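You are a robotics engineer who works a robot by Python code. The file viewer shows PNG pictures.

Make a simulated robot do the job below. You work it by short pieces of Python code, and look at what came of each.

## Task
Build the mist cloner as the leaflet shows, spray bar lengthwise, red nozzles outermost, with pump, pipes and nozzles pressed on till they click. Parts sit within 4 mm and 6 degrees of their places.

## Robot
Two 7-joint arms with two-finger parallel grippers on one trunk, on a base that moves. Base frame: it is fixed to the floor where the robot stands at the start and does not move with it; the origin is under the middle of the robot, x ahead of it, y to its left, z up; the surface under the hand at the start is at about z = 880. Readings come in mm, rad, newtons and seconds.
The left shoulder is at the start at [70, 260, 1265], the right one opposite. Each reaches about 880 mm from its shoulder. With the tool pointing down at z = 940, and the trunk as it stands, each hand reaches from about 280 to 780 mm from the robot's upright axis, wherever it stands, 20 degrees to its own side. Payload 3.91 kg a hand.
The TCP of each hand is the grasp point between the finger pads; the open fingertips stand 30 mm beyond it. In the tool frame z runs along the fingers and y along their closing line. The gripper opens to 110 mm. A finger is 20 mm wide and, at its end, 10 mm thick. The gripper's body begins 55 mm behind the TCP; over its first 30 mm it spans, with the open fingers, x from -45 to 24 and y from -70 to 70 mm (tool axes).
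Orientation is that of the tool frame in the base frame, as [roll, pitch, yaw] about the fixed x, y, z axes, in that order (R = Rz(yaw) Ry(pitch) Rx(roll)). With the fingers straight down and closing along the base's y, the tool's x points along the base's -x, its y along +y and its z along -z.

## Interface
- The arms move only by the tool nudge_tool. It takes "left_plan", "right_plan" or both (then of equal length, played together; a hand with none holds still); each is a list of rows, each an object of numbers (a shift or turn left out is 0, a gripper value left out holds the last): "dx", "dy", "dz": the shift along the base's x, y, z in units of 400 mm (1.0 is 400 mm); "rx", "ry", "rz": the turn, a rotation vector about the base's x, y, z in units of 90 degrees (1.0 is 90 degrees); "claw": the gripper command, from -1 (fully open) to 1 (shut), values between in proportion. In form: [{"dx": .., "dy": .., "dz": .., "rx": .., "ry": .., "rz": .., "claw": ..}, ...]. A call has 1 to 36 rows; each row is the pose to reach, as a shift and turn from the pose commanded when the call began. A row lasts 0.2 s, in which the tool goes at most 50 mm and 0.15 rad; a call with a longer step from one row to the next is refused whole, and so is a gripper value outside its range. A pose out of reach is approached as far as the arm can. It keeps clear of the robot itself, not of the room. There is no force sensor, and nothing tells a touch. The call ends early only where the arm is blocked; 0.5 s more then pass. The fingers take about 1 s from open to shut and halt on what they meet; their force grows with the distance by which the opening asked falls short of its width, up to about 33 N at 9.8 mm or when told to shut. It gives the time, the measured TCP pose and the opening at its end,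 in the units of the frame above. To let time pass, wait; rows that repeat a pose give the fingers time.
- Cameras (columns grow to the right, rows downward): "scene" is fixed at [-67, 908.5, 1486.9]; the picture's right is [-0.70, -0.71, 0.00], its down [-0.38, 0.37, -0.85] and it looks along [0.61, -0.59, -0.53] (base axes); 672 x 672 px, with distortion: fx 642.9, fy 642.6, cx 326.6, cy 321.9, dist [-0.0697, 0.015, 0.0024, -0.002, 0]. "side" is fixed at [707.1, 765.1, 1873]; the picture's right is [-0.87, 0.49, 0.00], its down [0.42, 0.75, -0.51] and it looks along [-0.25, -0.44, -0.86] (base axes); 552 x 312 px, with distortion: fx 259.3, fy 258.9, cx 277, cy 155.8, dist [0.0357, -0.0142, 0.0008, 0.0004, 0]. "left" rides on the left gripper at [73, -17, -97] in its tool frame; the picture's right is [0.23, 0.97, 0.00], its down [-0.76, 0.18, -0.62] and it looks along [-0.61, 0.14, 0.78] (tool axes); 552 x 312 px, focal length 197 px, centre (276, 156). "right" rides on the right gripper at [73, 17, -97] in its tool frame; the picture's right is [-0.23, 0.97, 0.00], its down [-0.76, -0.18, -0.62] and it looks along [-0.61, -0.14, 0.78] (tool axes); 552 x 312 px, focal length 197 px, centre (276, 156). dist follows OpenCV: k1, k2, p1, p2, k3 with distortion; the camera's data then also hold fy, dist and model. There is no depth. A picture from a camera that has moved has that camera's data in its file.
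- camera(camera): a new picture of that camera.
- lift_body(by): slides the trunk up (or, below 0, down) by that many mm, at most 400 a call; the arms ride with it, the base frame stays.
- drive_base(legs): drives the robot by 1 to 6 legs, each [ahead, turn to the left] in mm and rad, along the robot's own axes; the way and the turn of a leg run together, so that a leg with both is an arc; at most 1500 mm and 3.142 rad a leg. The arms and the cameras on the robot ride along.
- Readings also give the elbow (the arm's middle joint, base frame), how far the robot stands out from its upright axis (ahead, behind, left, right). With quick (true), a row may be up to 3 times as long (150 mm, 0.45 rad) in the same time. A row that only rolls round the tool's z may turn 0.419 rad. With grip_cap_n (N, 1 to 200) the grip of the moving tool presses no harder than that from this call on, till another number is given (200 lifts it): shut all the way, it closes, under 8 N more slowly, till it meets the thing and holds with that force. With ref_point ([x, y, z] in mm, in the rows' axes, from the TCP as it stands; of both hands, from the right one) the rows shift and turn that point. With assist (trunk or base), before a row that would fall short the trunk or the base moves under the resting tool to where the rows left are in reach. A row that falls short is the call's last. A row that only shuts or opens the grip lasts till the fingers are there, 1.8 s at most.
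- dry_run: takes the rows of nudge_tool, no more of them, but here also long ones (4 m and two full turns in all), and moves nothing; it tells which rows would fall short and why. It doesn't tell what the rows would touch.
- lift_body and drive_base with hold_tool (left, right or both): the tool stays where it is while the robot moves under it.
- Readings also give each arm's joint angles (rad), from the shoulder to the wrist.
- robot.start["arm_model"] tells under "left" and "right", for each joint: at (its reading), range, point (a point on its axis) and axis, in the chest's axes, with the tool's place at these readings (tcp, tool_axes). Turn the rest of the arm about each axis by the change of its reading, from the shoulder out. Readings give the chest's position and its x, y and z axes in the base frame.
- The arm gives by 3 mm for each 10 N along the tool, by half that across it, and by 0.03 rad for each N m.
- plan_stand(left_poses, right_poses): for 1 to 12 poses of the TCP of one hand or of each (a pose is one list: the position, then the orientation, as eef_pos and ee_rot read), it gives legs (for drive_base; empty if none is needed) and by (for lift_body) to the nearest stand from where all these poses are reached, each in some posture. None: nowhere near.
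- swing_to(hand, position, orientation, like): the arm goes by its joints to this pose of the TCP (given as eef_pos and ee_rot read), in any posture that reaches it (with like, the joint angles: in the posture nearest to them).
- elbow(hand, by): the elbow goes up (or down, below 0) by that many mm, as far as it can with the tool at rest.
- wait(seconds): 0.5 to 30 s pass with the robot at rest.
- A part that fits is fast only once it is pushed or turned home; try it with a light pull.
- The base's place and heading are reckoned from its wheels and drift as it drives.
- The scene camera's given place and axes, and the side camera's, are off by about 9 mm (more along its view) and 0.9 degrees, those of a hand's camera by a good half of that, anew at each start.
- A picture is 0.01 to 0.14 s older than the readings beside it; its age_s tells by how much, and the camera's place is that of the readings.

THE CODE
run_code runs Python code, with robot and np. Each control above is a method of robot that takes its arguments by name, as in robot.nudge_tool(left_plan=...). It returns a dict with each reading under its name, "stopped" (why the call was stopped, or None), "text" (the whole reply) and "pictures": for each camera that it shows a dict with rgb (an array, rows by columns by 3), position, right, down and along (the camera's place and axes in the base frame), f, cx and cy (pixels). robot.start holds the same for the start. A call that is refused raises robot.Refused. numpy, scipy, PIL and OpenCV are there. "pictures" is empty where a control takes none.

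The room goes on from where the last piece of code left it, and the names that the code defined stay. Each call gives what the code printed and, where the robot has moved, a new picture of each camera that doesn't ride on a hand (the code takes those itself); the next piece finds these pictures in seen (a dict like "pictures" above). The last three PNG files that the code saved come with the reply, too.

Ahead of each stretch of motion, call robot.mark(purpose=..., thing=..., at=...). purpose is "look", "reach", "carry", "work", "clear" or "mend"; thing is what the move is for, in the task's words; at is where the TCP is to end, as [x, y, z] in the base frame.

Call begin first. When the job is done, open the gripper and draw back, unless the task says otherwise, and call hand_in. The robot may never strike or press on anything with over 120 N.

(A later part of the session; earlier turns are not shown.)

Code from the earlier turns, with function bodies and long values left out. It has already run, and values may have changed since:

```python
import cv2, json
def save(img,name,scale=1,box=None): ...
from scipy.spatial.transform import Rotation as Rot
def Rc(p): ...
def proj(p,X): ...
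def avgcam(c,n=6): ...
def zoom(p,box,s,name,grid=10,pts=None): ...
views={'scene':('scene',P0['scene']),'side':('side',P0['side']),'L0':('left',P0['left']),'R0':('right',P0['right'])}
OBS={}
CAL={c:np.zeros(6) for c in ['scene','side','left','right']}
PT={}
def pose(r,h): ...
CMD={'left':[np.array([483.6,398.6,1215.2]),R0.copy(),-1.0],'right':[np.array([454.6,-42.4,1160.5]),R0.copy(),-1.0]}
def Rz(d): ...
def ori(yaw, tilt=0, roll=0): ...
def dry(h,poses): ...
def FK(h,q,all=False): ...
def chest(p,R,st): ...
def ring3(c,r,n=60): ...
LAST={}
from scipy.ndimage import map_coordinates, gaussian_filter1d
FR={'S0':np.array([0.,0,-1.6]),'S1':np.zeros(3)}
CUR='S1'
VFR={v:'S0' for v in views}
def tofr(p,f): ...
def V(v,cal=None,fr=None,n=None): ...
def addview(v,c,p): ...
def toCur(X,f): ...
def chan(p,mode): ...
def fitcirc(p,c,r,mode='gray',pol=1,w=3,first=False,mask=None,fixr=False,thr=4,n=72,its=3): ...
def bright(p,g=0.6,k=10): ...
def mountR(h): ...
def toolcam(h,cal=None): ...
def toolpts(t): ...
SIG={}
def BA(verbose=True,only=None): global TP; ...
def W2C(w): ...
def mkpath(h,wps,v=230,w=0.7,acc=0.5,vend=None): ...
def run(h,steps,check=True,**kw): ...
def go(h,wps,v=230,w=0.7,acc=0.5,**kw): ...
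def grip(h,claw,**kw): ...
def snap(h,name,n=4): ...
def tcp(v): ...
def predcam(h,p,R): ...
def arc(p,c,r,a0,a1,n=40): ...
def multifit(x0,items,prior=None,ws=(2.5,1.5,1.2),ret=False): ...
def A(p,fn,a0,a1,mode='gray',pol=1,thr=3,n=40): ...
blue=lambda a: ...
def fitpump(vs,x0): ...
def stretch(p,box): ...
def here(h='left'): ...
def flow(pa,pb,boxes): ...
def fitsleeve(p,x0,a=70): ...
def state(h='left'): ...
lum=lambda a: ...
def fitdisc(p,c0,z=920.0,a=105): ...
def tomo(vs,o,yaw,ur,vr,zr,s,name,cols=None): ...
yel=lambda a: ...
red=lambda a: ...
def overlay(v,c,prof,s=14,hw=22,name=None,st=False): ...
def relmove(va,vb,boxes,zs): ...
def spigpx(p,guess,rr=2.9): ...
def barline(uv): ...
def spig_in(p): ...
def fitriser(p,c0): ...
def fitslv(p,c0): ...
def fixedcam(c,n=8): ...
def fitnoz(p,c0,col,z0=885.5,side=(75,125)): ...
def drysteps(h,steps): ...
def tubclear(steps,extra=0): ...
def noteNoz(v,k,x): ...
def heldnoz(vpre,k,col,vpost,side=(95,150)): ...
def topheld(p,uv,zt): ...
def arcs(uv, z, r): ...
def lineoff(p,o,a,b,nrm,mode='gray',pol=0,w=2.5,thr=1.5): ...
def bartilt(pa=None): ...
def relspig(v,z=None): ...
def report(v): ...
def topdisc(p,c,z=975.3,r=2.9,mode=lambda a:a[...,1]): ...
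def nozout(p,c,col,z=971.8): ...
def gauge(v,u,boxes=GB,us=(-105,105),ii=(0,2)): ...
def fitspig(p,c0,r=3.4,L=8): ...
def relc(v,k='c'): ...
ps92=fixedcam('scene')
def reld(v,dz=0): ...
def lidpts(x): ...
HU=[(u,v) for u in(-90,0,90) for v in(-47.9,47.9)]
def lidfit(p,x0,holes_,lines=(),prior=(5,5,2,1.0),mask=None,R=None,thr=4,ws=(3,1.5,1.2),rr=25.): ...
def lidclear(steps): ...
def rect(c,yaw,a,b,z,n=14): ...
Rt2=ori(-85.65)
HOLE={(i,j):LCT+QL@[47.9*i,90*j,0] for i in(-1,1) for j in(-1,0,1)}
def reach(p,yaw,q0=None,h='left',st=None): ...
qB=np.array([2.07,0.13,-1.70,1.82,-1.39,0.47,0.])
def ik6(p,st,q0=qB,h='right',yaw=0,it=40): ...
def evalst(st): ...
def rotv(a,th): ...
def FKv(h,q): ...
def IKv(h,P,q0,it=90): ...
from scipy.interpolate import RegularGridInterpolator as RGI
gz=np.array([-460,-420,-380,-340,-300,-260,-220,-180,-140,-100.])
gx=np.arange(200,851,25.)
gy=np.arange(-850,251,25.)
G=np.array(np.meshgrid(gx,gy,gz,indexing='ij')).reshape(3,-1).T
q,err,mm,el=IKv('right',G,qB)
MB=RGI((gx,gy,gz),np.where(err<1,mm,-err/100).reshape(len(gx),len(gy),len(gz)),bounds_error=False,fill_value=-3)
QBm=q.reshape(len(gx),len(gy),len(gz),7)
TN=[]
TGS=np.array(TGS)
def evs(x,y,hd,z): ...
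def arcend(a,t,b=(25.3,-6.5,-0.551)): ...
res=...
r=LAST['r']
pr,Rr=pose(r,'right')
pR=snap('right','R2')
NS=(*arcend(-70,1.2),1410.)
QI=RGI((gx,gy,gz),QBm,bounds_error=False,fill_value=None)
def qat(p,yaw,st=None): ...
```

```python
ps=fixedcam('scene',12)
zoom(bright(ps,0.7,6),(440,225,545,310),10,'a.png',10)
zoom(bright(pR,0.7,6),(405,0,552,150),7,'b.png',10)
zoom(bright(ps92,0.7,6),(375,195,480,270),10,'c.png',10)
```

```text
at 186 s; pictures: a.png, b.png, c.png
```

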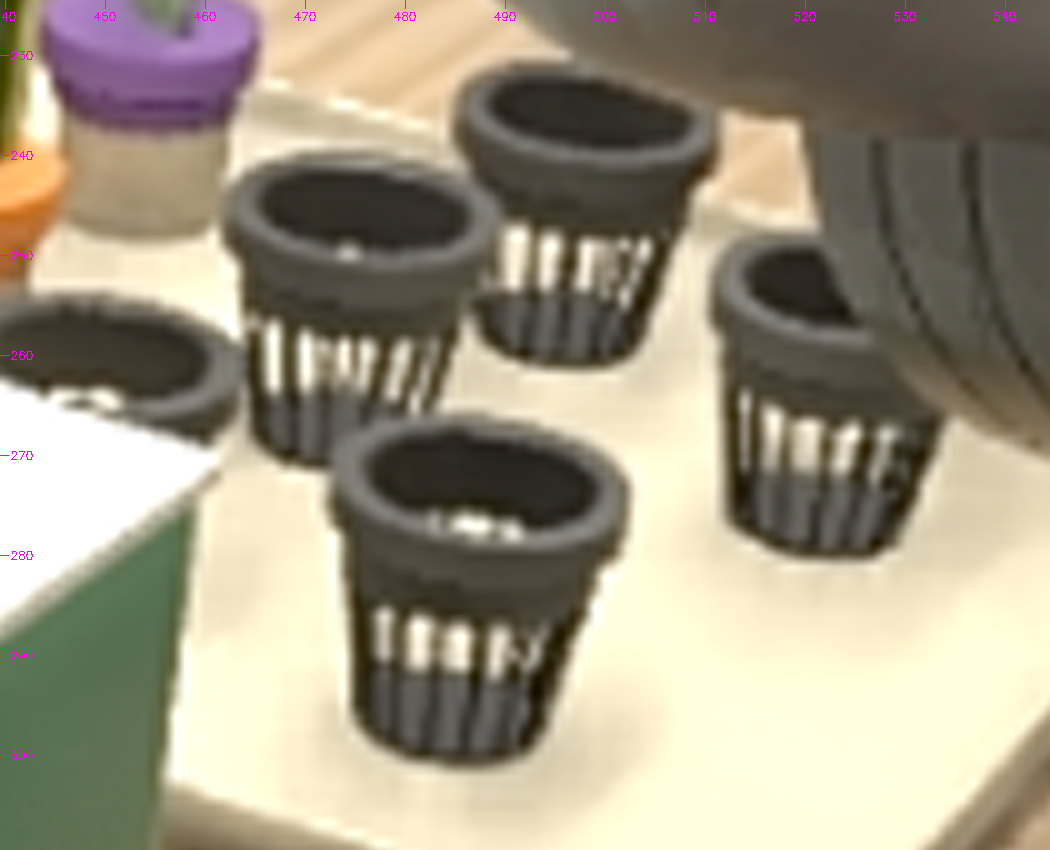

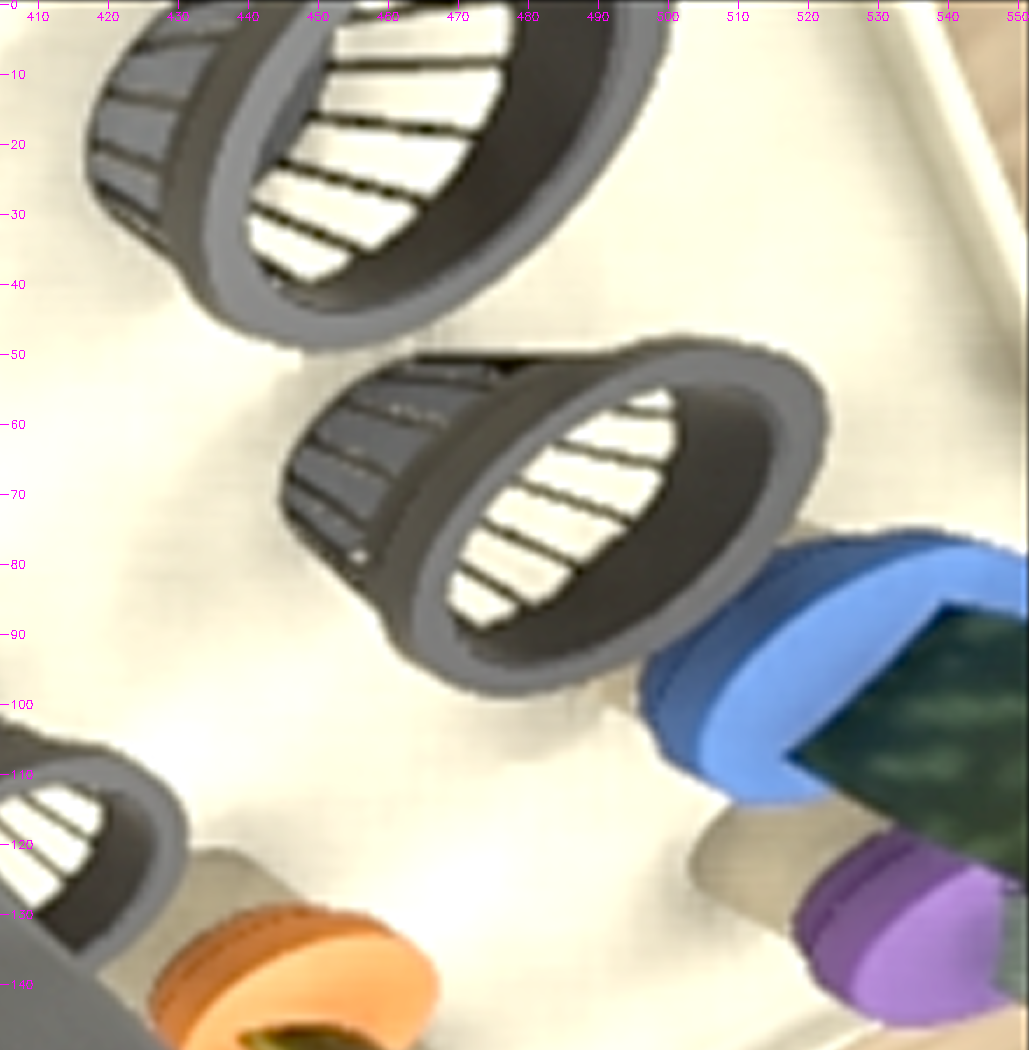

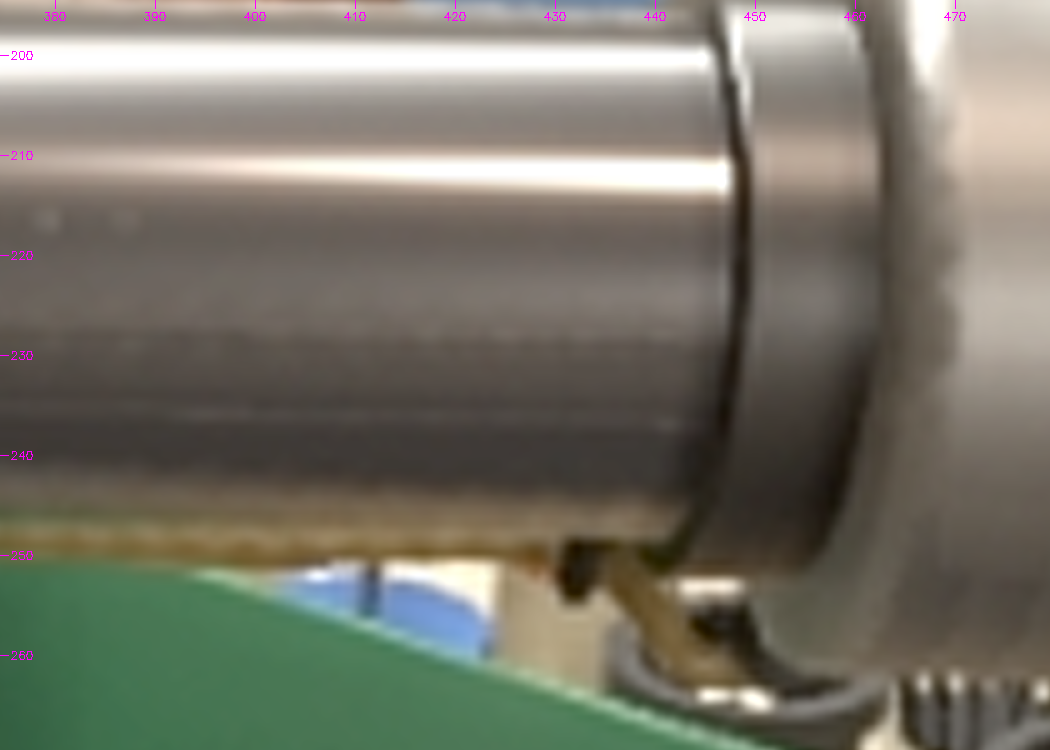

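```python
robot.mark(purpose='clear',thing='lid',at=[547.2,180.9,1080])
st_=[(CMD['left'][0].copy(),Rt2,W2C(34))]; r=run('left',st_,check=False)
r=go('left',[(np.array([547.2,180.9,1075.]),None,None)],v=150)
p=snap('left','L108'); T,R=tcp('L108')
xh,info=lidfit(p,[547.3,181.7,-85.7,999],[(0,-47.9,-110,110),(0,47.9,-110,110),(-90,47.9,-180,180)],[((-30,-100.5,0),(60,-100.5,0),(0,-1,0),-1)]); print('hand',xh,info)
ps108=fixedcam('scene',10); sd108=fixedcam('side',10)
xs_,info=lidfit(ps108,[547.3,181.7,-85.7,999],[(-90,-47.9,-100,100),(-90,47.9,-100,100),(0,-47.9,-100,100),(90,-47.9,-100,100)],[],prior=(5,5,2,1)); print('scene',xs_,info)
zoom(ps108,(255,225,475,365),5,'a.png',20)
```

```text
t=186.4 stopped=None base=[25.4, -5.2, -0.551] chest=[25.1, -6.5, 1184.5]
 left: p=[ 547.3  180.4 1030.7] cmd=[ 547.2  180.9 1033. ] drot=[-0.17 -0.04  0.13] w=33.5 q=[-0.279, 2.286, 0.127, 2.356, -0.92, 0.323, 1.674] el=[453.1, 369.2, 1418.2]
t=187.5 stopped=None base=[25.4, -5.2, -0.551] chest=[25.4, -6.6, 1184.5]
 left: p=[ 546.4  181.7 1073.8] cmd=[ 547.2  180.9 1075. ] drot=[-0.17 -0.04  0.13] w=33.5 q=[-0.162, 2.327, 0.133, 2.334, -0.956, 0.459, 1.656] el=[425.7, 374.0, 1439.7]
hand [547.54015106 181.20471269 -85.75090254 998.55118049  24.93149556] [(38, 0.08), (38, -0.1), (17, -0.09), (25, 0.09)]
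scene [ 546.0931584   182.8242888   -85.52289225 1000.48187487   24.92185027] [(40, -0.1), (40, 0.1), (39, 0.0), (40, 0.0)]
at 188 s; pictures: scene, side, a.png
```

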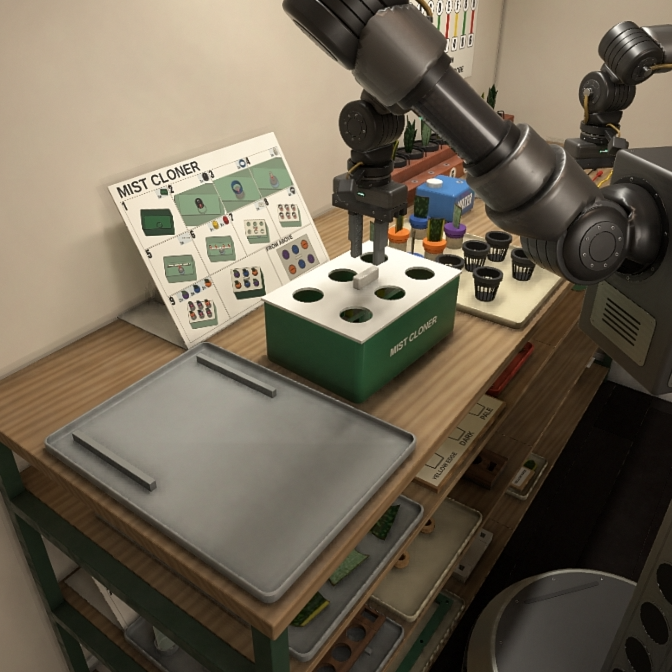

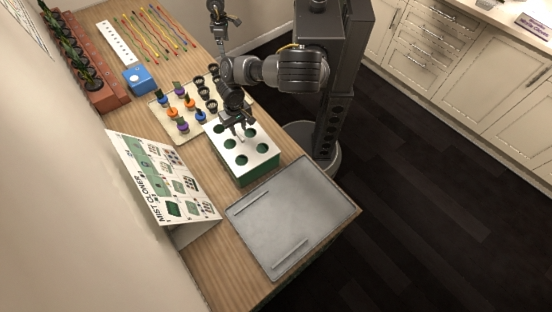

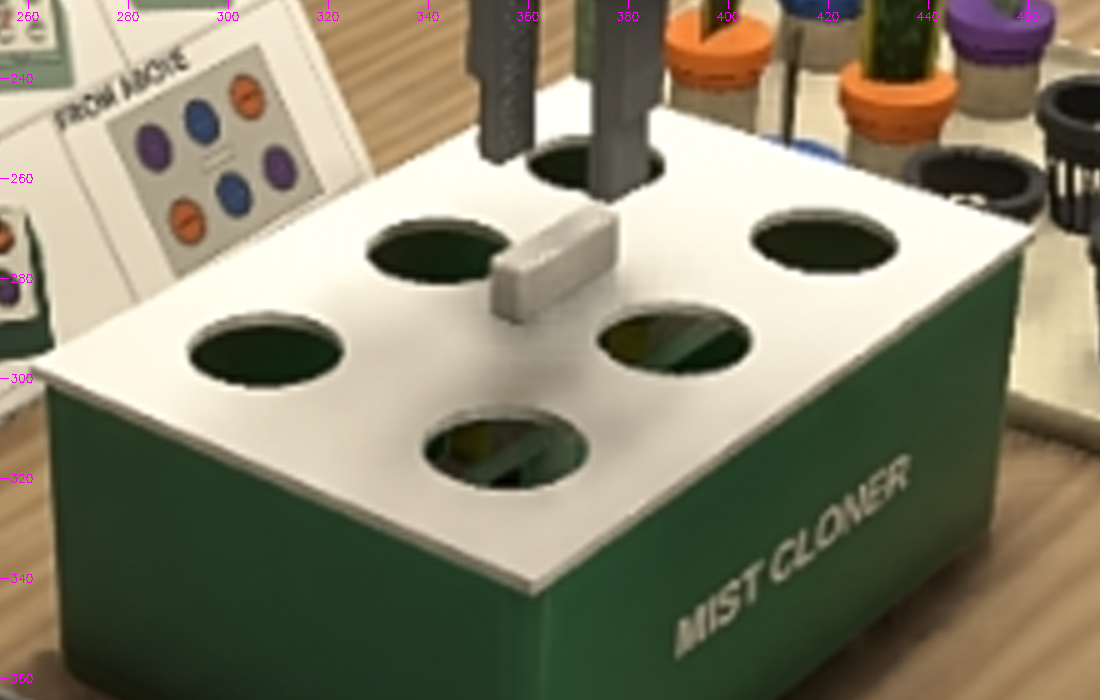

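```python
now=(25.4,-6.6,np.degrees(-0.551),1184.5)
def emu(p,yaw,NS):
    pc,Rc_=chest(p,ori(yaw),NS); Q=Rz(now[2]); return Q@pc+[now[0],now[1],now[3]],Q@Rc_
def cyc(NS,k,hk,yp=-130.65,yh=-130.65,up=1112):
    c=PT[k]; h=HOLE[hk]
    seq=[([500,-60,1150],-45),([c[0],c[1],1040],yp),([c[0],c[1],958],yp),([c[0],c[1],1060],yp),([0.5*(c[0]+h[0]),-20,up],yh),([h[0],h[1],up],yh),([h[0],h[1],1030],yh),([h[0],h[1],1090],yh)]
    return dry('right',[emu(np.array(p_,float),y,NS) for p_,y in seq])
for k,hk in [('c1',(1,1)),('c2',(-1,1)),('c3',(1,0)),('c4',(-1,0)),('c5',(1,-1)),('c6',(-1,-1)),('B2',(1,0)),('P1',(1,1)),('O2',(-1,1))]:
    print(k,hk,cyc(NS,k,hk))
```

```text
c1 (1, 1) every row is in reach
c2 (-1, 1) every row is in reach
c3 (1, 0) every row is in reach
c4 (-1, 0) every row is in reach
c5 (1, -1) every row is in reach
c6 (-1, -1) every row is in reach
B2 (1, 0) every row is in reach
P1 (1, 1) every row is in reach
O2 (-1, 1) every row is in reach
at 188 s; pictures: scene, side
```

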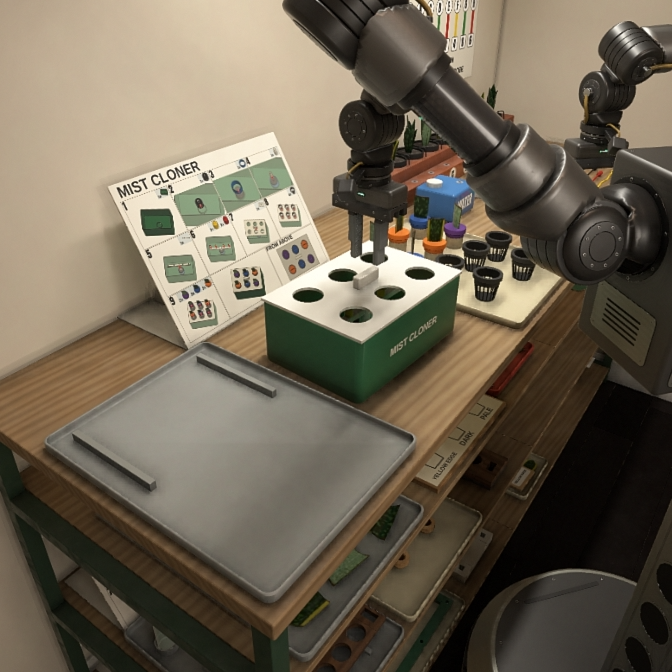

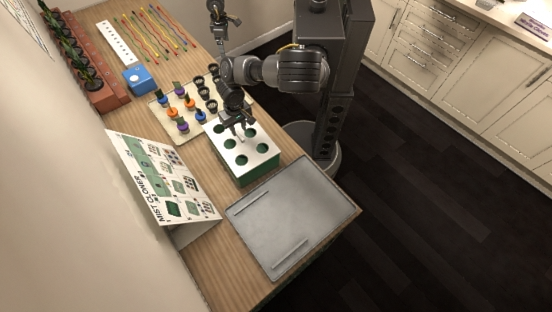

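```python
robot.mark(purpose='reach',thing='net cups',at=[479,-102,962])
b0=np.array(LAST['r']['robot x, y, heading']); pl0=pose(LAST['r'],'left'); pr0=pose(LAST['r'],'right')
r=robot.lift_body(by=225); LAST['r']=r; print(r['stopped'],r['chest position'])
r=robot.drive_base(legs=[[-70,1.2]]); LAST['r']=r; print(r['text'])
```

```text
None [25.8, -6.4, 1408.7]
t: 194.4
left_eef_pos: [-52.0, 543.8, 1299.7]
left_ee_rot: [-3.14, 0.004, 2.895]
left_width: 33.5
left_joint angles: [-0.157, 2.328, 0.133, 2.332, -0.956, 0.466, 1.655]
left_elbow: [-272.5, 488.3, 1661.4]
right_eef_pos: [337.6, 249.9, 1305.9]
right_ee_rot: [3.141, -0.004, -2.448]
right_width: 110.1
right_joint angles: [2.075, 0.133, -1.696, 1.819, -1.388, 0.473, -3.009]
right_elbow: [450.8, 33.6, 1588.4]
trunk travel left (down, up): [-918.0, 22.0]
robot x, y, heading: [-39.4, -12.4, 0.698]
stands out: [502.0, 284.0, 614.0, 341.0]
chest position: [-39.5, -11.0, 1408.6]
chest axes: [[0.7661, 0.6427, -0.0002], [-0.6427, 0.7661, 0.0004], [0.0004, -0.0002, 1.0]]
at 194 s; pictures: scene, side
```

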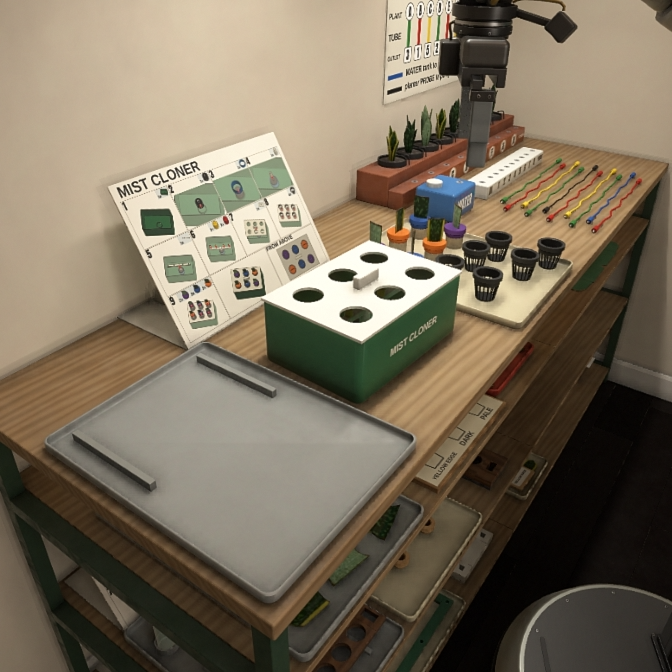

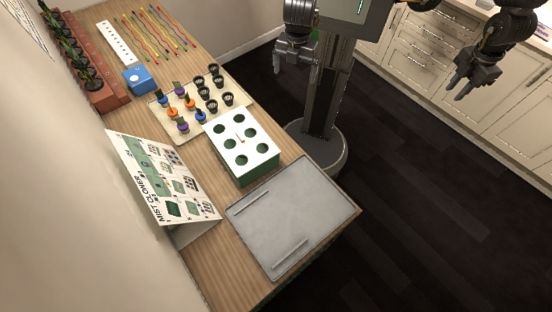

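```python
for h in('left','right'):
    t_,R_=pose(r,h); CMD[h][0]=t_.copy(); CMD[h][1]=R_.copy()
yawR=np.degrees(np.arctan2(-CMD['right'][1][1,0],-CMD['right'][1][0,0])); print(yawR)
CMD['right'][1]=ori(yawR)
print(FR,CUR)
FR['S2']=np.zeros(3); FR['S1']=np.zeros(3); CUR='S2'
pR=snap('right','R3',6); save(pR['rgb'],'a.png',2)
pL=snap('left','L109',6); save(pL['rgb'],'b.png',2)
ps_free=fixedcam('scene',16); zoom(bright(ps_free,0.8,3.3),(360,170,580,320),5,'c.png',10)
print([ (v,VFR[v],sum(1 for a,k in OBS if a==v)) for v in views if any(a==v for a,k in OBS)])
```

```text
39.73993175197448
{'S0': array([ 0.47896587,  1.84776132, -0.90683587]), 'S1': array([0., 0., 0.])} S1
[('scene', 'S0', 39), ('side', 'S0', 34), ('L0', 'S0', 21), ('R0', 'S0', 14), ('L1', 'S1', 19), ('L2', 'S1', 6), ('L3', 'S1', 3), ('L9', 'S1', 3), ('L11', 'S1', 1), ('L12', 'S1', 1), ('L13', 'S1', 1), ('L14', 'S1', 5), ('L16', 'S1', 1), ('L19', 'S1', 1), ('L20', 'S1', 2), ('L21', 'S1', 6), ('L25', 'S1', 2), ('L26', 'S1', 1), ('L27', 'S1', 1), ('L30', 'S1', 1), ('L31', 'S1', 1), ('L32', 'S1', 1), ('L63', 'S1', 1)]
at 194 s; pictures: a.png, b.png, c.png
```

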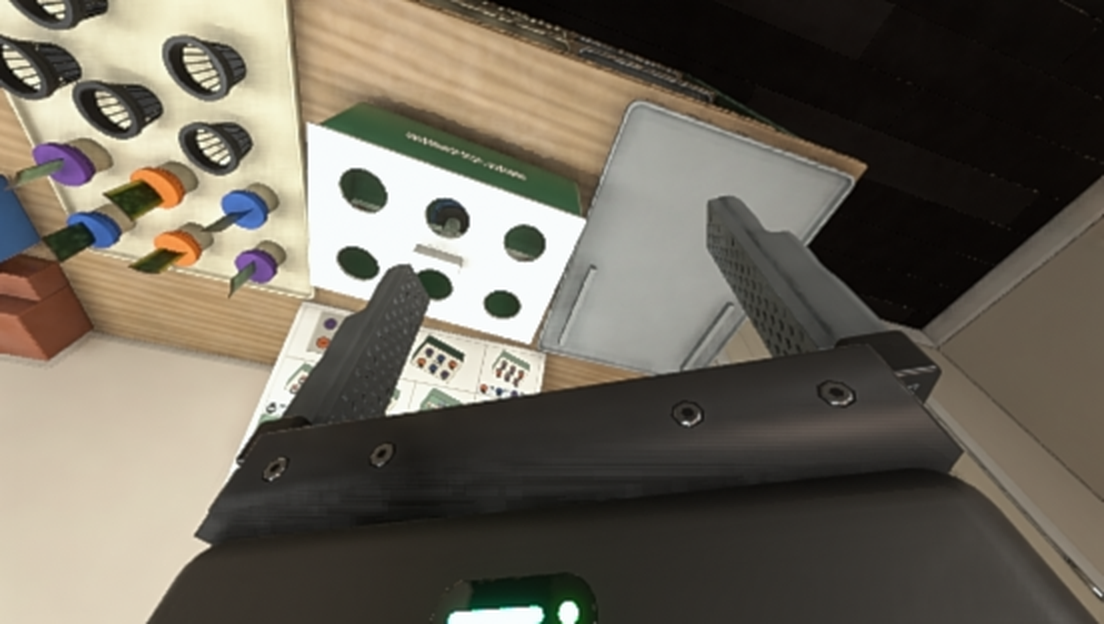

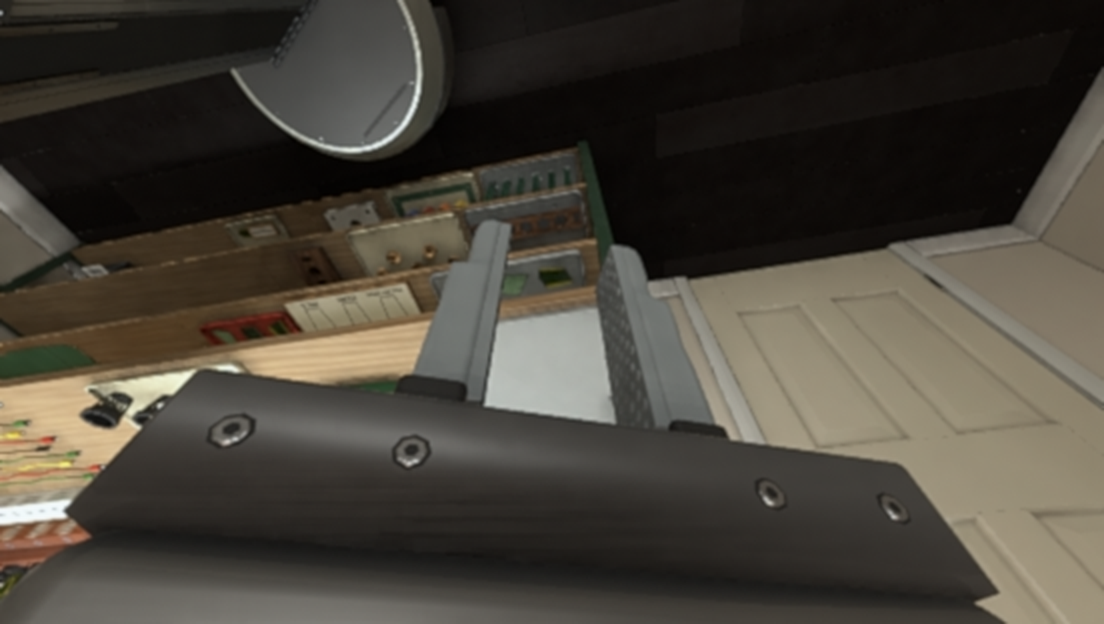

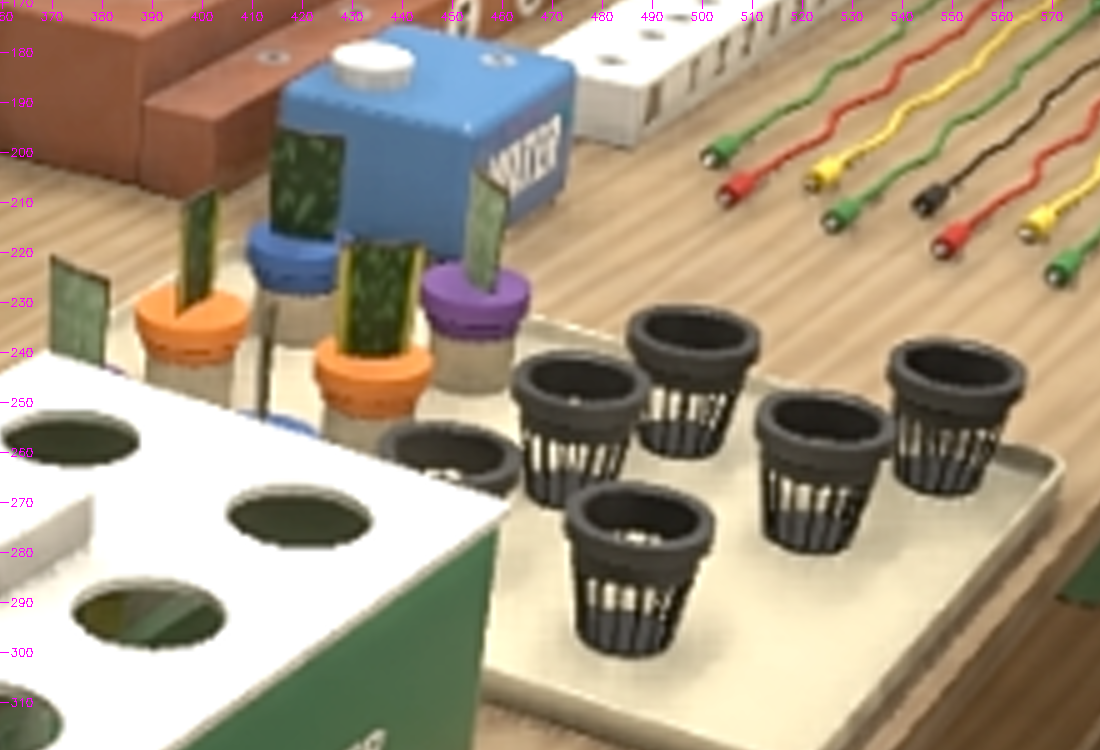

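```python
x3,info=lidfit(pR,[547.4,181.4,-85.7,998.5],[(u,v,-180,180) for u,v in HU if (u,v)!=(0,47.9)],[],prior=(15,15,3,3),ws=(8,4,2,1.2)); print(x3,info)
zoom(pR,(0,0,320,190),3.5,'a.png',20,np.vstack([proj(pR,ring3(Rz(x3[2])@[u,v,0]+[x3[0],x3[1],x3[3]],25,30)) for u,v in HU]+[proj(pR,PT[k]) for k in['c1','c2','c3','c4','c5','c6','B1','B2','O1','O2','P1','P2']]))
print(CAL['right'][:3],np.degrees(CAL['right'][3:]))
print({k:PT[k].round(1) for k in['c1','c2','c3','c4','c5','c6','B1','B2','O1','O2','P1','P2']})
```

```text
[542.38195427 199.4022237  -83.72260016 997.52486954  24.08138095] [(40, -0.05), (40, 0.2), (40, -0.1), (40, -0.08), (40, 0.11)]
[-1.02153435  0.89860963 -4.2644792 ] [-0.1488279  -0.09961122 -0.16332776]
{'c1': array([ 479.3, -101.7,  940.9]), 'c2': array([564.1, -96.7, 940.8]), 'c3': array([ 470.5, -229. ,  942.5]), 'c4': array([ 563.5, -190.6,  943.1]), 'c5': array([ 457.1, -317.1,  942. ]), 'c6': array([ 556.9, -270.3,  941.7]), 'B1': array([634.4, -65.7, 933. ]), 'B2': array([ 750.9, -249.1,  932.8]), 'O1': array([ 648.7, -163.6,  932.6]), 'O2': array([ 736.7, -151.1,  934.1]), 'P1': array([722.2, -54. , 932.2]), 'P2': array([ 662.3, -261. ,  933.4])}
at 194 s; pictures: a.png
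```

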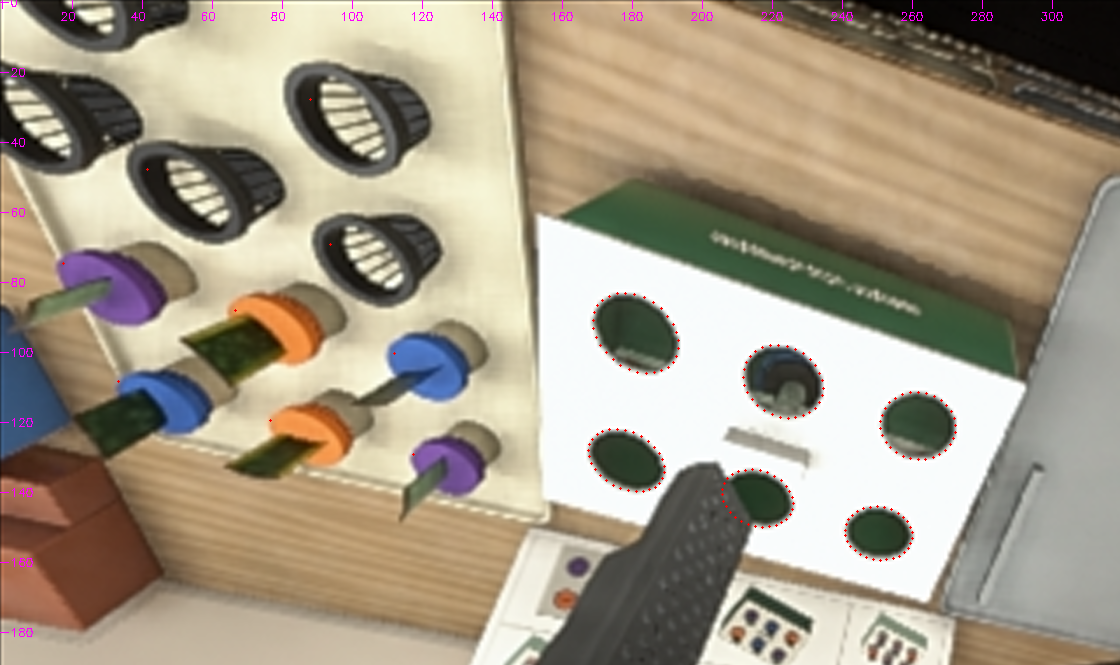

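```python
th=1.95; t_=np.array([542.4,199.4])-(Rz(th)@[547.4,181.4,0])[:2]; F1=np.r_[t_,th]; print(F1)
f0=FR['S0'].copy(); FR['S0']=np.r_[toCur(np.r_[f0[:2],0],F1)[:2],f0[2]+th]; FR['S1']=F1.copy()
for k in PT: PT[k]=toCur(PT[k],F1)
def rawfix(c,name,n=12):
    addview(name,c,avgcam(c,n)); return V(name)
pS=rawfix('scene','scene2'); pD=rawfix('side','side2')
def fitcup(p,c,z=None,free=False,ws=(3,1.5,1.2),near=True,rout=28.5,rin=22.6):
    z=c[2] if z is None else z
    it=[A(p,lambda x:(x[0],x[1],x[2],x[3]),105,255,'gray',1,3,40),A(p,lambda x:(x[0],x[1],x[2],x[4]),100,260,'gray',1,2,40)]
    if near: it.append(A(p,lambda x:(x[0],x[1],x[2],x[3]),-65,65,'gray',-1,1.5,30))
    return multifit([c[0],c[1],z,rout,rin],it,prior=[8,8,3 if free else .001,1,1],ws=ws)
for v,ks in(('R2',['c2','c5','c3','c1']),('R3',['c1','c2','c4']),('scene2',['c1','c3','c4','c5','c6'])):
    for k in ks:
        x,info=fitcup(V(v),PT[k],941); print(v,k,x.round(1),info,(x[:2]-PT[k][:2]).round(1))
```

```text
[ 1.48955961 -0.52152329  1.95      ]
R2 c2 [568.2 -81.2 941.   28.5  21.5] [(30, -0.07), (39, 0.1), (30, 0.02)] [-0.4 -3.3]
R2 c5 [ 470.5 -306.9  941.    28.4   22.6] [(40, -0.01), (40, 0.01), (29, 0.0)] [ 1.3 -5. ]
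R2 c3 [ 478.3 -215.5  941.    27.1   27. ] [(27, 0.08), (28, -0.01), (16, -0.01)] [-1.2 -2.1]
R2 c1 [484.5 -89.9 941.   28.5  21.7] [(28, 0.0), (29, 0.0), (20, -0.0)] [ 0.6 -4. ]
R3 c1 [483.9 -86.5 941.   28.6  22.8] [(40, -0.05), (40, 0.01), (30, -0.0)] [-0.1 -0.6]
R3 c2 [568.3 -78.3 941.   28.5  28.5] [(40, -0.01), (40, -0.01), (29, -0.01)] [-0.3 -0.3]
R3 c4 [ 571.6 -175.1  941.    28.5   22.3] [(40, -0.0), (37, 0.0), (30, 0.0)] [ 0.4 -3.2]
scene2 c1 [481.2 -88.6 941.   25.6  25.4] [(40, 0.01), (40, -0.08), (22, -0.3)] [-2.7 -2.7]
scene2 c3 [ 480.2 -216.5  941.    28.9   28.9] [(37, 0.02), (39, 0.01), (30, -0.01)] [ 0.7 -3.1]
scene2 c4 [ 571.7 -175.   941.    28.9   21.8] [(30, -0.06), (37, 0.14), (30, 0.05)] [ 0.6 -3.2]
scene2 c5 [ 469.4 -305.2  941.    29.    29. ] [(40, -0.01), (40, -0.01), (30, -0.05)] [ 0.2 -3.3]
scene2 c6 [ 567.5 -253.8  941.    28.7   28.7] [(40, -0.01), (40, 0.0), (30, -0.0)] [ 0.2 -2.1]
at 194 s; pictures: none, as the robot has not moved
```

```python
def coarse(x0,items,rng_=6,step=0.75):
    imgs=[cv2.GaussianBlur(chan(it[0],it[2]).astype(np.float32),(0,0),0.6) for it in items]; best=(-1e9,None)
    for dx in np.arange(-rng_,rng_+.01,step):
        for dy in np.arange(-rng_,rng_+.01,step):
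            x=np.array(x0,float); x[0]+=dx; x[1]+=dy; s=0
            for it,I in zip(items,imgs):
                a=proj(it[0],it[1](x,-0.8)); b=proj(it[0],it[1](x,0.8))
                d=(map_coordinates(I,b.T[::-1],order=1,mode='nearest')-map_coordinates(I,a.T[::-1],order=1,mode='nearest'))*it[3]
                s+=np.sign(d)@np.sqrt(np.abs(d))
            if s>best[0]: best=(s,x)
    return best[1]
def fitcup(p,c,z=None,free=False,inner=True,rng_=6,rout=28.5,rin=22.4,far=(105,255),pol=1):
    z=c[2] if z is None else z
    it=[A(p,lambda x:(x[0],x[1],x[2],x[3]),*far,'gray',pol,3,40),A(p,lambda x:(x[0],x[1],x[2],x[3]),-65,65,'gray',-1,1.5,30)]
    if inner: it.append(A(p,lambda x:(x[0],x[1],x[2],x[4]),100,260,'gray',1,2,40))
    x0=coarse([c[0],c[1],z,rout,rin],it,rng_) if rng_ else [c[0],c[1],z,rout,rin]
    return multifit(x0,it,prior=[8,8,3 if free else .001,1,1],ws=(1.3,1.0))
for v,ks in(('R2',['c2','c5','c3','c1']),('R3',['c1','c2','c4']),('scene2',['c1','c3','c4','c5','c6'])):
    for k in ks:
        x,info=fitcup(V(v),PT[k],941,inner=v[0]=='R'); print(v,k,x.round(1),info,(x[:2]-PT[k][:2]).round(1))
        OBS[(v,k)]=tuple(proj(V(v),x[:3])[0]); SIG[(v,k)]=0.25
# lid holes on the tub
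def holeobs(v,xl,which):
    for (u,w) in which:
        c=Rz(xl[2])@[u,w,0]+[xl[0],xl[1],xl[3]]; q=V(v)
        x,info=multifit([c[0],c[1],25.],[A(q,lambda x:(x[0],x[1],c[2],x[2]),-115,115,'gray',1,4,40),A(q,lambda x:(x[0],x[1],c[2]-3.5,x[2]),150,210,'gray',1,4,14)],prior=[5,5,1.5],ws=(2,1.2))
        k='h_T%d%d'%(u//90+1,w>0); OBS[(v,k)]=tuple(proj(q,[x[0],x[1],c[2]])[0]); print(v,k,x.round(1),(x[:2]-c[:2]).round(1),info)
xL=[542.4,199.4,-83.72,998.5]
holeobs('R3',xL,[h_ for h_ in HU if h_!=(0,47.9)]); holeobs('scene2',xL,HU); holeobs('L108',xL,[(0,-47.9),(0,47.9)]); holeobs('side2',xL,HU)
for k in list(OBS):
    if k[0]=='side2': SIG[k]=0.35
    if k[1] in('c1','c2','c3','c4','c5','c6') and k[0] in('scene','side','R0','L0','L1'): SIG[k]=1.0
BA(only=['c1','c2','c3','c4','c5','c6','B1','B2','O1','O2','P1','P2']+['h_T%d%d'%(i,j) for i in range(3) for j in range(2)])
```

```text
R2 c2 [568.2 -81.2 941.   28.5  21.5] [(29, -0.04), (29, 0.02), (37, 0.1)] [-0.4 -3.3]
R2 c5 [ 470.5 -306.9  941.    28.4   22.6] [(40, -0.01), (28, 0.0), (40, 0.0)] [ 1.3 -5. ]
R2 c3 [ 481.  -218.8  941.    28.5   22.9] [(26, -0.03), (27, 0.01), (26, 0.01)] [ 1.5 -5.5]
R2 c1 [484.5 -89.9 941.   28.6  21.7] [(28, 0.01), (20, 0.0), (25, -0.04)] [ 0.6 -4. ]
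R3 c1 [483.9 -86.5 941.   28.6  22.8] [(40, -0.08), (29, 0.0), (40, 0.01)] [-0.1 -0.6]
R3 c2 [568.  -78.3 941.   28.6  22.3] [(40, -0.01), (29, 0.02), (39, 0.1)] [-0.5 -0.4]
R3 c4 [ 571.6 -175.1  941.    28.6   22.3] [(40, -0.0), (28, -0.0), (37, 0.0)] [ 0.4 -3.2]
scene2 c1 [484.3 -86.3 941.   28.7  22.4] [(25, 0.01), (27, 0.01)] [ 0.4 -0.4]
scene2 c3 [ 480.3 -216.3  941.    28.8   22.4] [(36, 0.01), (30, 0.01)] [ 0.9 -2.9]
scene2 c4 [ 571.9 -175.3  941.    29.    22.4] [(30, 0.01), (30, 0.0)] [ 0.8 -3.4]
scene2 c5 [ 469.3 -305.1  941.    29.    22.4] [(40, -0.0), (30, -0.0)] [ 0.2 -3.3]
scene2 c6 [ 567.4 -253.8  941.    28.7   22.4] [(40, -0.03), (30, -0.0)] [ 0.2 -2.1]
R3 h_T00 [485.4 283.9  24.9] [0.5 0.3] [(40, 0.02), (14, -0.2)]
R3 h_T01 [580.1 294.1  24.1] [-0.  0.] [(40, 0.01), (14, -0.09)]
R3 h_T10 [495.5 194.1  24.8] [ 0.7 -0.1] [(40, 0.09), (14, -0.14)]
R3 h_T20 [505.  104.6  24.7] [ 0.3 -0.1] [(40, -0.0), (14, -0.28)]
R3 h_T21 [600.4 115.2  24.4] [0.5 0. ] [(40, 0.09), (14, -0.15)]
scene2 h_T00 [485.1 283.   24.6] [ 0.1 -0.7] [(40, -0.01), (14, 0.22)]
scene2 h_T01 [580.6 293.5  24.4] [ 0.4 -0.6] [(40, -0.01), (14, 0.14)]
scene2 h_T10 [495.5 193.   24.8] [ 0.8 -1.2] [(40, -0.04), (14, 0.35)]
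scene2 h_T11 [591.4 204.9  23.8] [1.4 0.3] [(32, 0.01), (14, 0.08)]
scene2 h_T20 [505.6 103.2  24.8] [ 1.  -1.5] [(40, -0.01), (14, 0.31)]
scene2 h_T21 [601.5 113.9  24.7] [ 1.6 -1.3] [(40, -0.02), (14, 0.53)]
L108 h_T10 [494.8 194.1  24.9] [-0.  -0.1] [(37, -0.01), (9, 0.09)]
L108 h_T11 [590.1 204.5  24.9] [ 0.1 -0.1] [(37, -0.08), (12, 0.19)]
side2 h_T00 [483.5 282.3  25.1] [-1.4 -1.4] [(40, 0.05), (14, -0.1)]
side2 h_T01 [578.9 293.1  25.1] [-1.2 -1. ] [(40, 0.0), (14, -0.09)]
side2 h_T10 [493.4 192.8  25. ] [-1.4 -1.3] [(40, 0.04), (14, -0.11)]
side2 h_T11 [588.6 203.2  25.1] [-1.4 -1.5] [(40, 0.0), (14, -0.08)]
side2 h_T20 [503.1 103.1  24.7] [-1.5 -1.6] [(40, 0.01), (14, -0.1)]
side2 h_T21 [598.4 113.9  24.7] [-1.4 -1.3] [(40, 0.02), (14, -0.18)]
B1 [639.1 -46.4 931.1] R0:[ 0. -0.] side:[-0.1 -0.1]
B2 [ 761.4 -227.   930.6] scene:[ 0.1 -0.1] side:[-0.   0.3]
O1 [ 656.5 -144.6  930.5] R0:[ 0. -0.] scene:[-0.1  0.1] side:[-0.  -0.3]
O2 [ 744.  -128.9  932.1] R0:[0.2 1.5] scene:[0.4 0.7] side:[-0.  -0.1]
P1 [726.3 -31.8 930.7] L0:[0.  0.6] R0:[-0.1 -0.5] side:[ 0.2 -0.3]
P2 [ 673.2 -241.8  931. ] scene:[-0.  0.] side:[ 0. -0.]
c1 [484.9 -88.3 938.7] R0:[-0.1  0.7] scene:[0.4 0. ] side:[-0.1 -0.1] R2:[0. 0.] R3:[-0.   0.1] scene2:[0.1 0.1]
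c2 [569.3 -80.  938.7] R0:[-0.1 -0.1] scene:[0.  0.1] side:[-0.  -0.2] R2:[0. 0.] R3:[0. 0.]
c3 [ 480.8 -218.5  938.5] R0:[-0.3  0.7] scene:[0.3 0.3] side:[-0.2 -0.4] R2:[ 0. -0.] scene2:[-0.  0.]
c4 [ 572.3 -176.7  939.3] R0:[-0.9 -0.2] scene:[0.  0.2] side:[ 0.  -0.3] R3:[ 0.  -0.1] scene2:[-0.1 -0.1]
c5 [ 469.8 -307.5  938.4] R0:[-0.3  0.3] scene:[0.1 0. ] side:[-0.1 -0.4] R2:[-0.  -0.1] scene2:[-0.1 -0. ]
c6 [ 567.6 -255.7  938.9] scene:[ 0.4 -0. ] side:[ 0.  -0.2] scene2:[-0.  0.]
h_T00 [485.  283.6 998.7] R3:[-0.  -0.1] scene2:[-0. -0.] side2:[0.1 0.1]
h_T01 [580.1 294.  998.9] R3:[-0.   0.1] scene2:[0. 0.] side2:[0.1 0. ]
h_T10 [495.2 194.  998.6] R3:[ 0. -0.] scene2:[-0.1  0. ] L108:[-0.  0.] side2:[-0.   0.1]
h_T11 [591.  204.2 998.3] scene2:[ 0.5 -0. ] L108:[ 0.1 -0. ] side2:[-0.2  0.2]
h_T20 [504.7 104.5 998.6] R3:[-0. -0.] scene2:[-0. -0.] side2:[0.  0.1]
h_T21 [600.  115.1 999. ] R3:[0. 0.] scene2:[0. 0.] side2:[-0.   0.1]
scene [ 9.  -6.9 -2.9] [0.47 0.74 0.42]
side [4.7 5.6 0.2] [-0.59  0.33 -0.04]
left [-1.4 -1.   5.2] [0.18 0.15 0.46]
right [-1.   0.9 -4.5] [-0.13 -0.12 -0.17]
{'S0': array([1.97, 1.94, 0.88]), 'S1': array([1.13, 1.21, 1.74])} TP [ 23.2 -64.2  45.8  25.1   9.1  29.4  55.9   0.2]
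VN {'L63': [0.1, -0.1, -0.0, 0.0, 0.0, 0.0], 'R2': [-0.0, -0.2, -0.1, 0.0, 0.0, 0.0], 'L108': [0.1, 0.1, -0.2, -0.0, 0.0, -0.0], 'R3': [-0.0, -0.0, 0.0, -0.0, 0.0, 0.0]}
at 194 s; pictures: none, as the robot has not moved
```

```python
YD=-128.7; RD=ori(YD)
HL={k:PT['h_'+k].copy() for k in['T00','T01','T10','T11','T20','T21']}; HL['T11']=np.array([590.3,204.5,998.7])
c=PT['c1']
robot.mark(purpose='reach',thing='net cup',at=[round(c[0],1),round(c[1],1),964])
st_=mkpath('right',[(np.array([470,60,1190.]),ori(-45),W2C(74),90),(np.array([c[0],c[1],1060.]),RD,None,35),(np.array([c[0],c[1],995.]),RD,None,0,130)],v=260,w=0.72)
print(len(st_))
r=run('right',st_)
p=snap('right','R4'); T,R=tcp('R4'); print(T)
save(p['rgb'],'a.png',2)
x,info=fitcup(p,c); print(x,info,R.T@(x[:3]-T))
```

```text
25
t=199.9 stopped=None base=[-39.4, -12.3, 0.698] chest=[-39.8, -10.9, 1408.5]
 right: p=[483.7 -90.5 996.3] cmd=[484.9 -88.3 995. ] drot=[ 0.04 -0.22 -0.02] w=74.2 q=[1.527, 1.086, -2.164, 2.147, -1.03, -0.349, -0.798] el=[537.1, -284.2, 1380.3]
[484.23307941 -90.08363905 996.10100248]
[483.87761351 -88.11936585 938.68456583  28.84752346  23.39014948] [(40, -0.02), (15, 0.04), (29, 0.0)] [ 1.11445006 -1.61704382 57.4175504 ]
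at 200 s; pictures: scene, side, a.png
```

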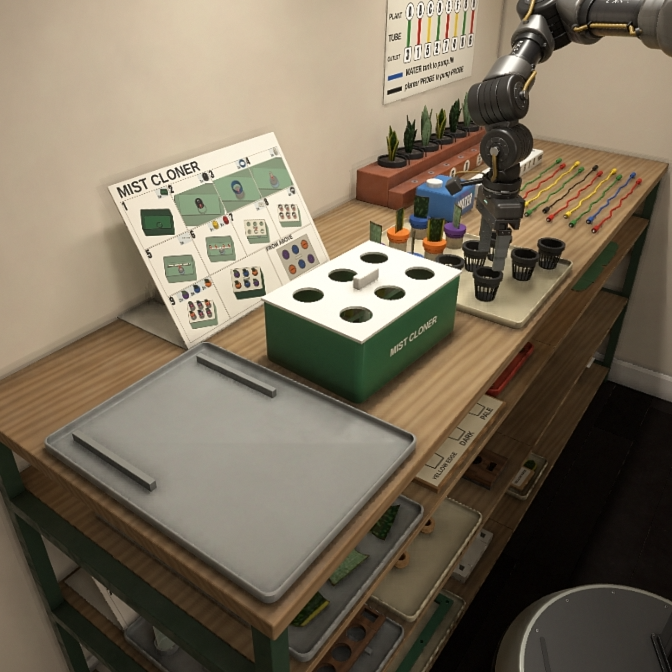

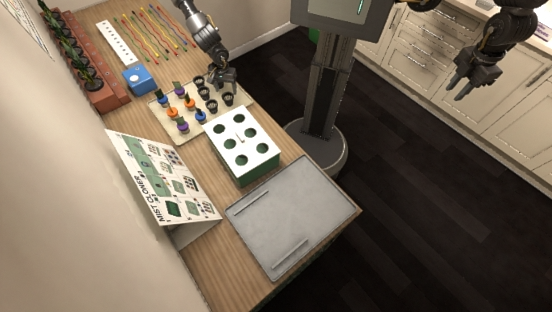

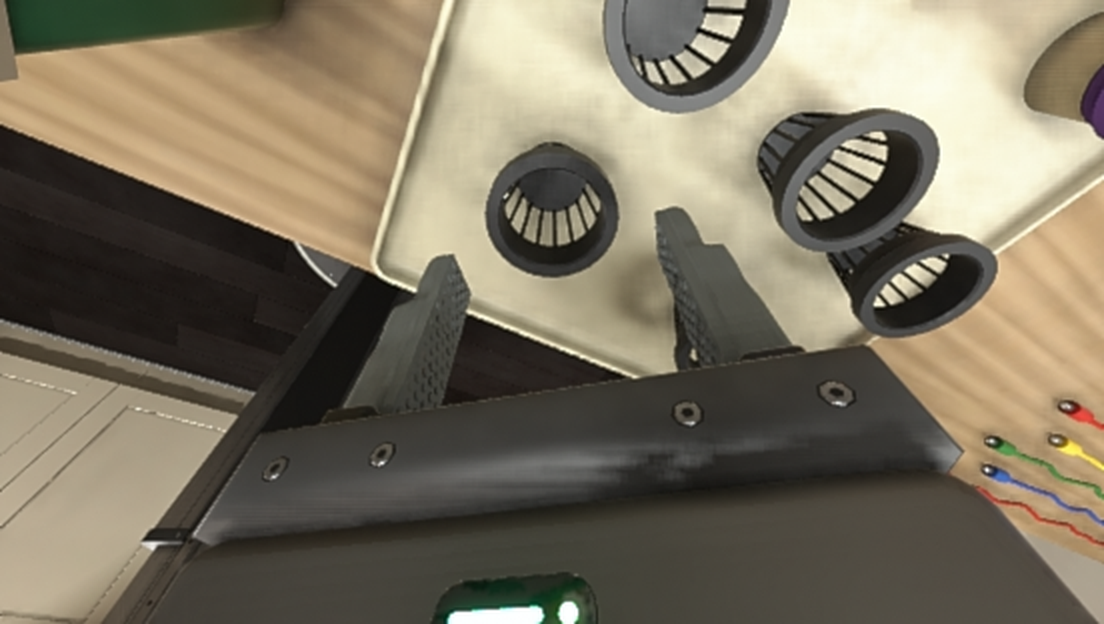

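```python
def fitcup2(p,c,z=None,free=False,rng_=3,rout=28.5,rin=22.4,t=7.0,sides=True):
    z=c[2] if z is None else z
    it=[A(p,lambda x:(x[0],x[1],x[2],x[3]),90,270,'gray',1,3,50),A(p,lambda x:(x[0],x[1],x[2],x[4]),-70,70,'gray',0,3,30)]
    x0=coarse([c[0],c[1],z,rout,rin],it[:1],rng_) if rng_ else [c[0],c[1],z,rout,rin]
    return multifit(x0,it,prior=[8,8,3 if free else .001,.5,.5],ws=(1.5,1.0))
pts=[]
for k in['c1','c2','c4','c6']:
    x,info=(fitcup2(p,PT[k],938.7) if k in('c1','c2') else fitcup(p,PT[k],938.7,rng_=3)); print(k,x.round(2),info,(x[:2]-PT[k][:2]).round(1))
    OBS[('R4',k)]=tuple(proj(p,x[:3])[0]); SIG[('R4',k)]=0.3
    pts+=[proj(p,ring3(x[:3],x[3],40)),proj(p,ring3(x[:3],x[4],40)),proj(p,arc(p,x[:3]-[0,0,7],x[3],-80,80,15))]
zoom(bright(p,0.7,6),(235,0,505,175),4.2,'a.png',20,np.vstack(pts))
BA(only=['c1','c2','c4','c6'])
```

```text
c1 [483.94 -88.15 938.7   28.86  22.01] [(50, -0.01), (29, 0.01)] [-1.   0.1]
c2 [568.88 -80.09 938.7   28.93  22.48] [(28, -0.03), (11, 0.0)] [-0.5 -0.1]
c4 [ 572.54 -177.84  938.7    29.     21.78] [(23, -0.05), (30, 0.02), (36, 0.1)] [ 0.2 -1.2]
c6 [ 567.93 -257.12  938.7    28.99   21.36] [(40, -0.02), (30, 0.01), (37, 0.07)] [ 0.4 -1.5]
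c1 [484.4 -88.1 939.1] R0:[-0.   0.6] scene:[ 0.5 -0. ] side:[-0.  -0.1] R2:[ 0.  -0.1] R3:[0.1 0. ] scene2:[0.1 0. ] R4:[ 0.2 -0. ]
c2 [568.9 -79.9 939.2] R0:[-0.1 -0. ] scene:[ 0.1 -0. ] side:[ 0.  -0.2] R2:[-0.   0.1] R3:[-0. -0.] R4:[-0.1 -0. ]
c4 [ 572.5 -177.4  939. ] R0:[-1.1 -0. ] scene:[-0.   0.3] side:[-0.1 -0.2] R3:[-0. -0.] scene2:[-0.2 -0. ] R4:[-0.  0.]
c6 [ 568.  -257.2  938.4] scene:[ 0.4 -0. ] side:[-0.2 -0.2] scene2:[-0. -0.] R4:[-0. -0.]
scene [ 8.8 -7.  -3.2] [0.47 0.74 0.4 ]
side [ 4.6  5.8 -0.1] [-0.57  0.34 -0.04]
left [-1.5 -1.   5.1] [0.17 0.15 0.46]
right [-1.   0.9 -4.5] [-0.12 -0.13 -0.16]
{'S0': array([1.76, 2.1 , 0.86]), 'S1': array([0.85, 1.48, 1.71])} TP [ 23.1 -64.2  45.8  25.1   9.1  29.4  55.9   0.2]
VN {'R2': [0.1, -0.2, -0.3, 0.0, 0.0, 0.0], 'L108': [0.1, 0.2, -0.1, -0.0, 0.0, -0.0], 'R3': [0.1, 0.0, -0.0, -0.0, -0.0, 0.0], 'R4': [0.1, -0.1, 0.2, 0.0, 0.0, -0.0]}
at 200 s; pictures: a.png
```

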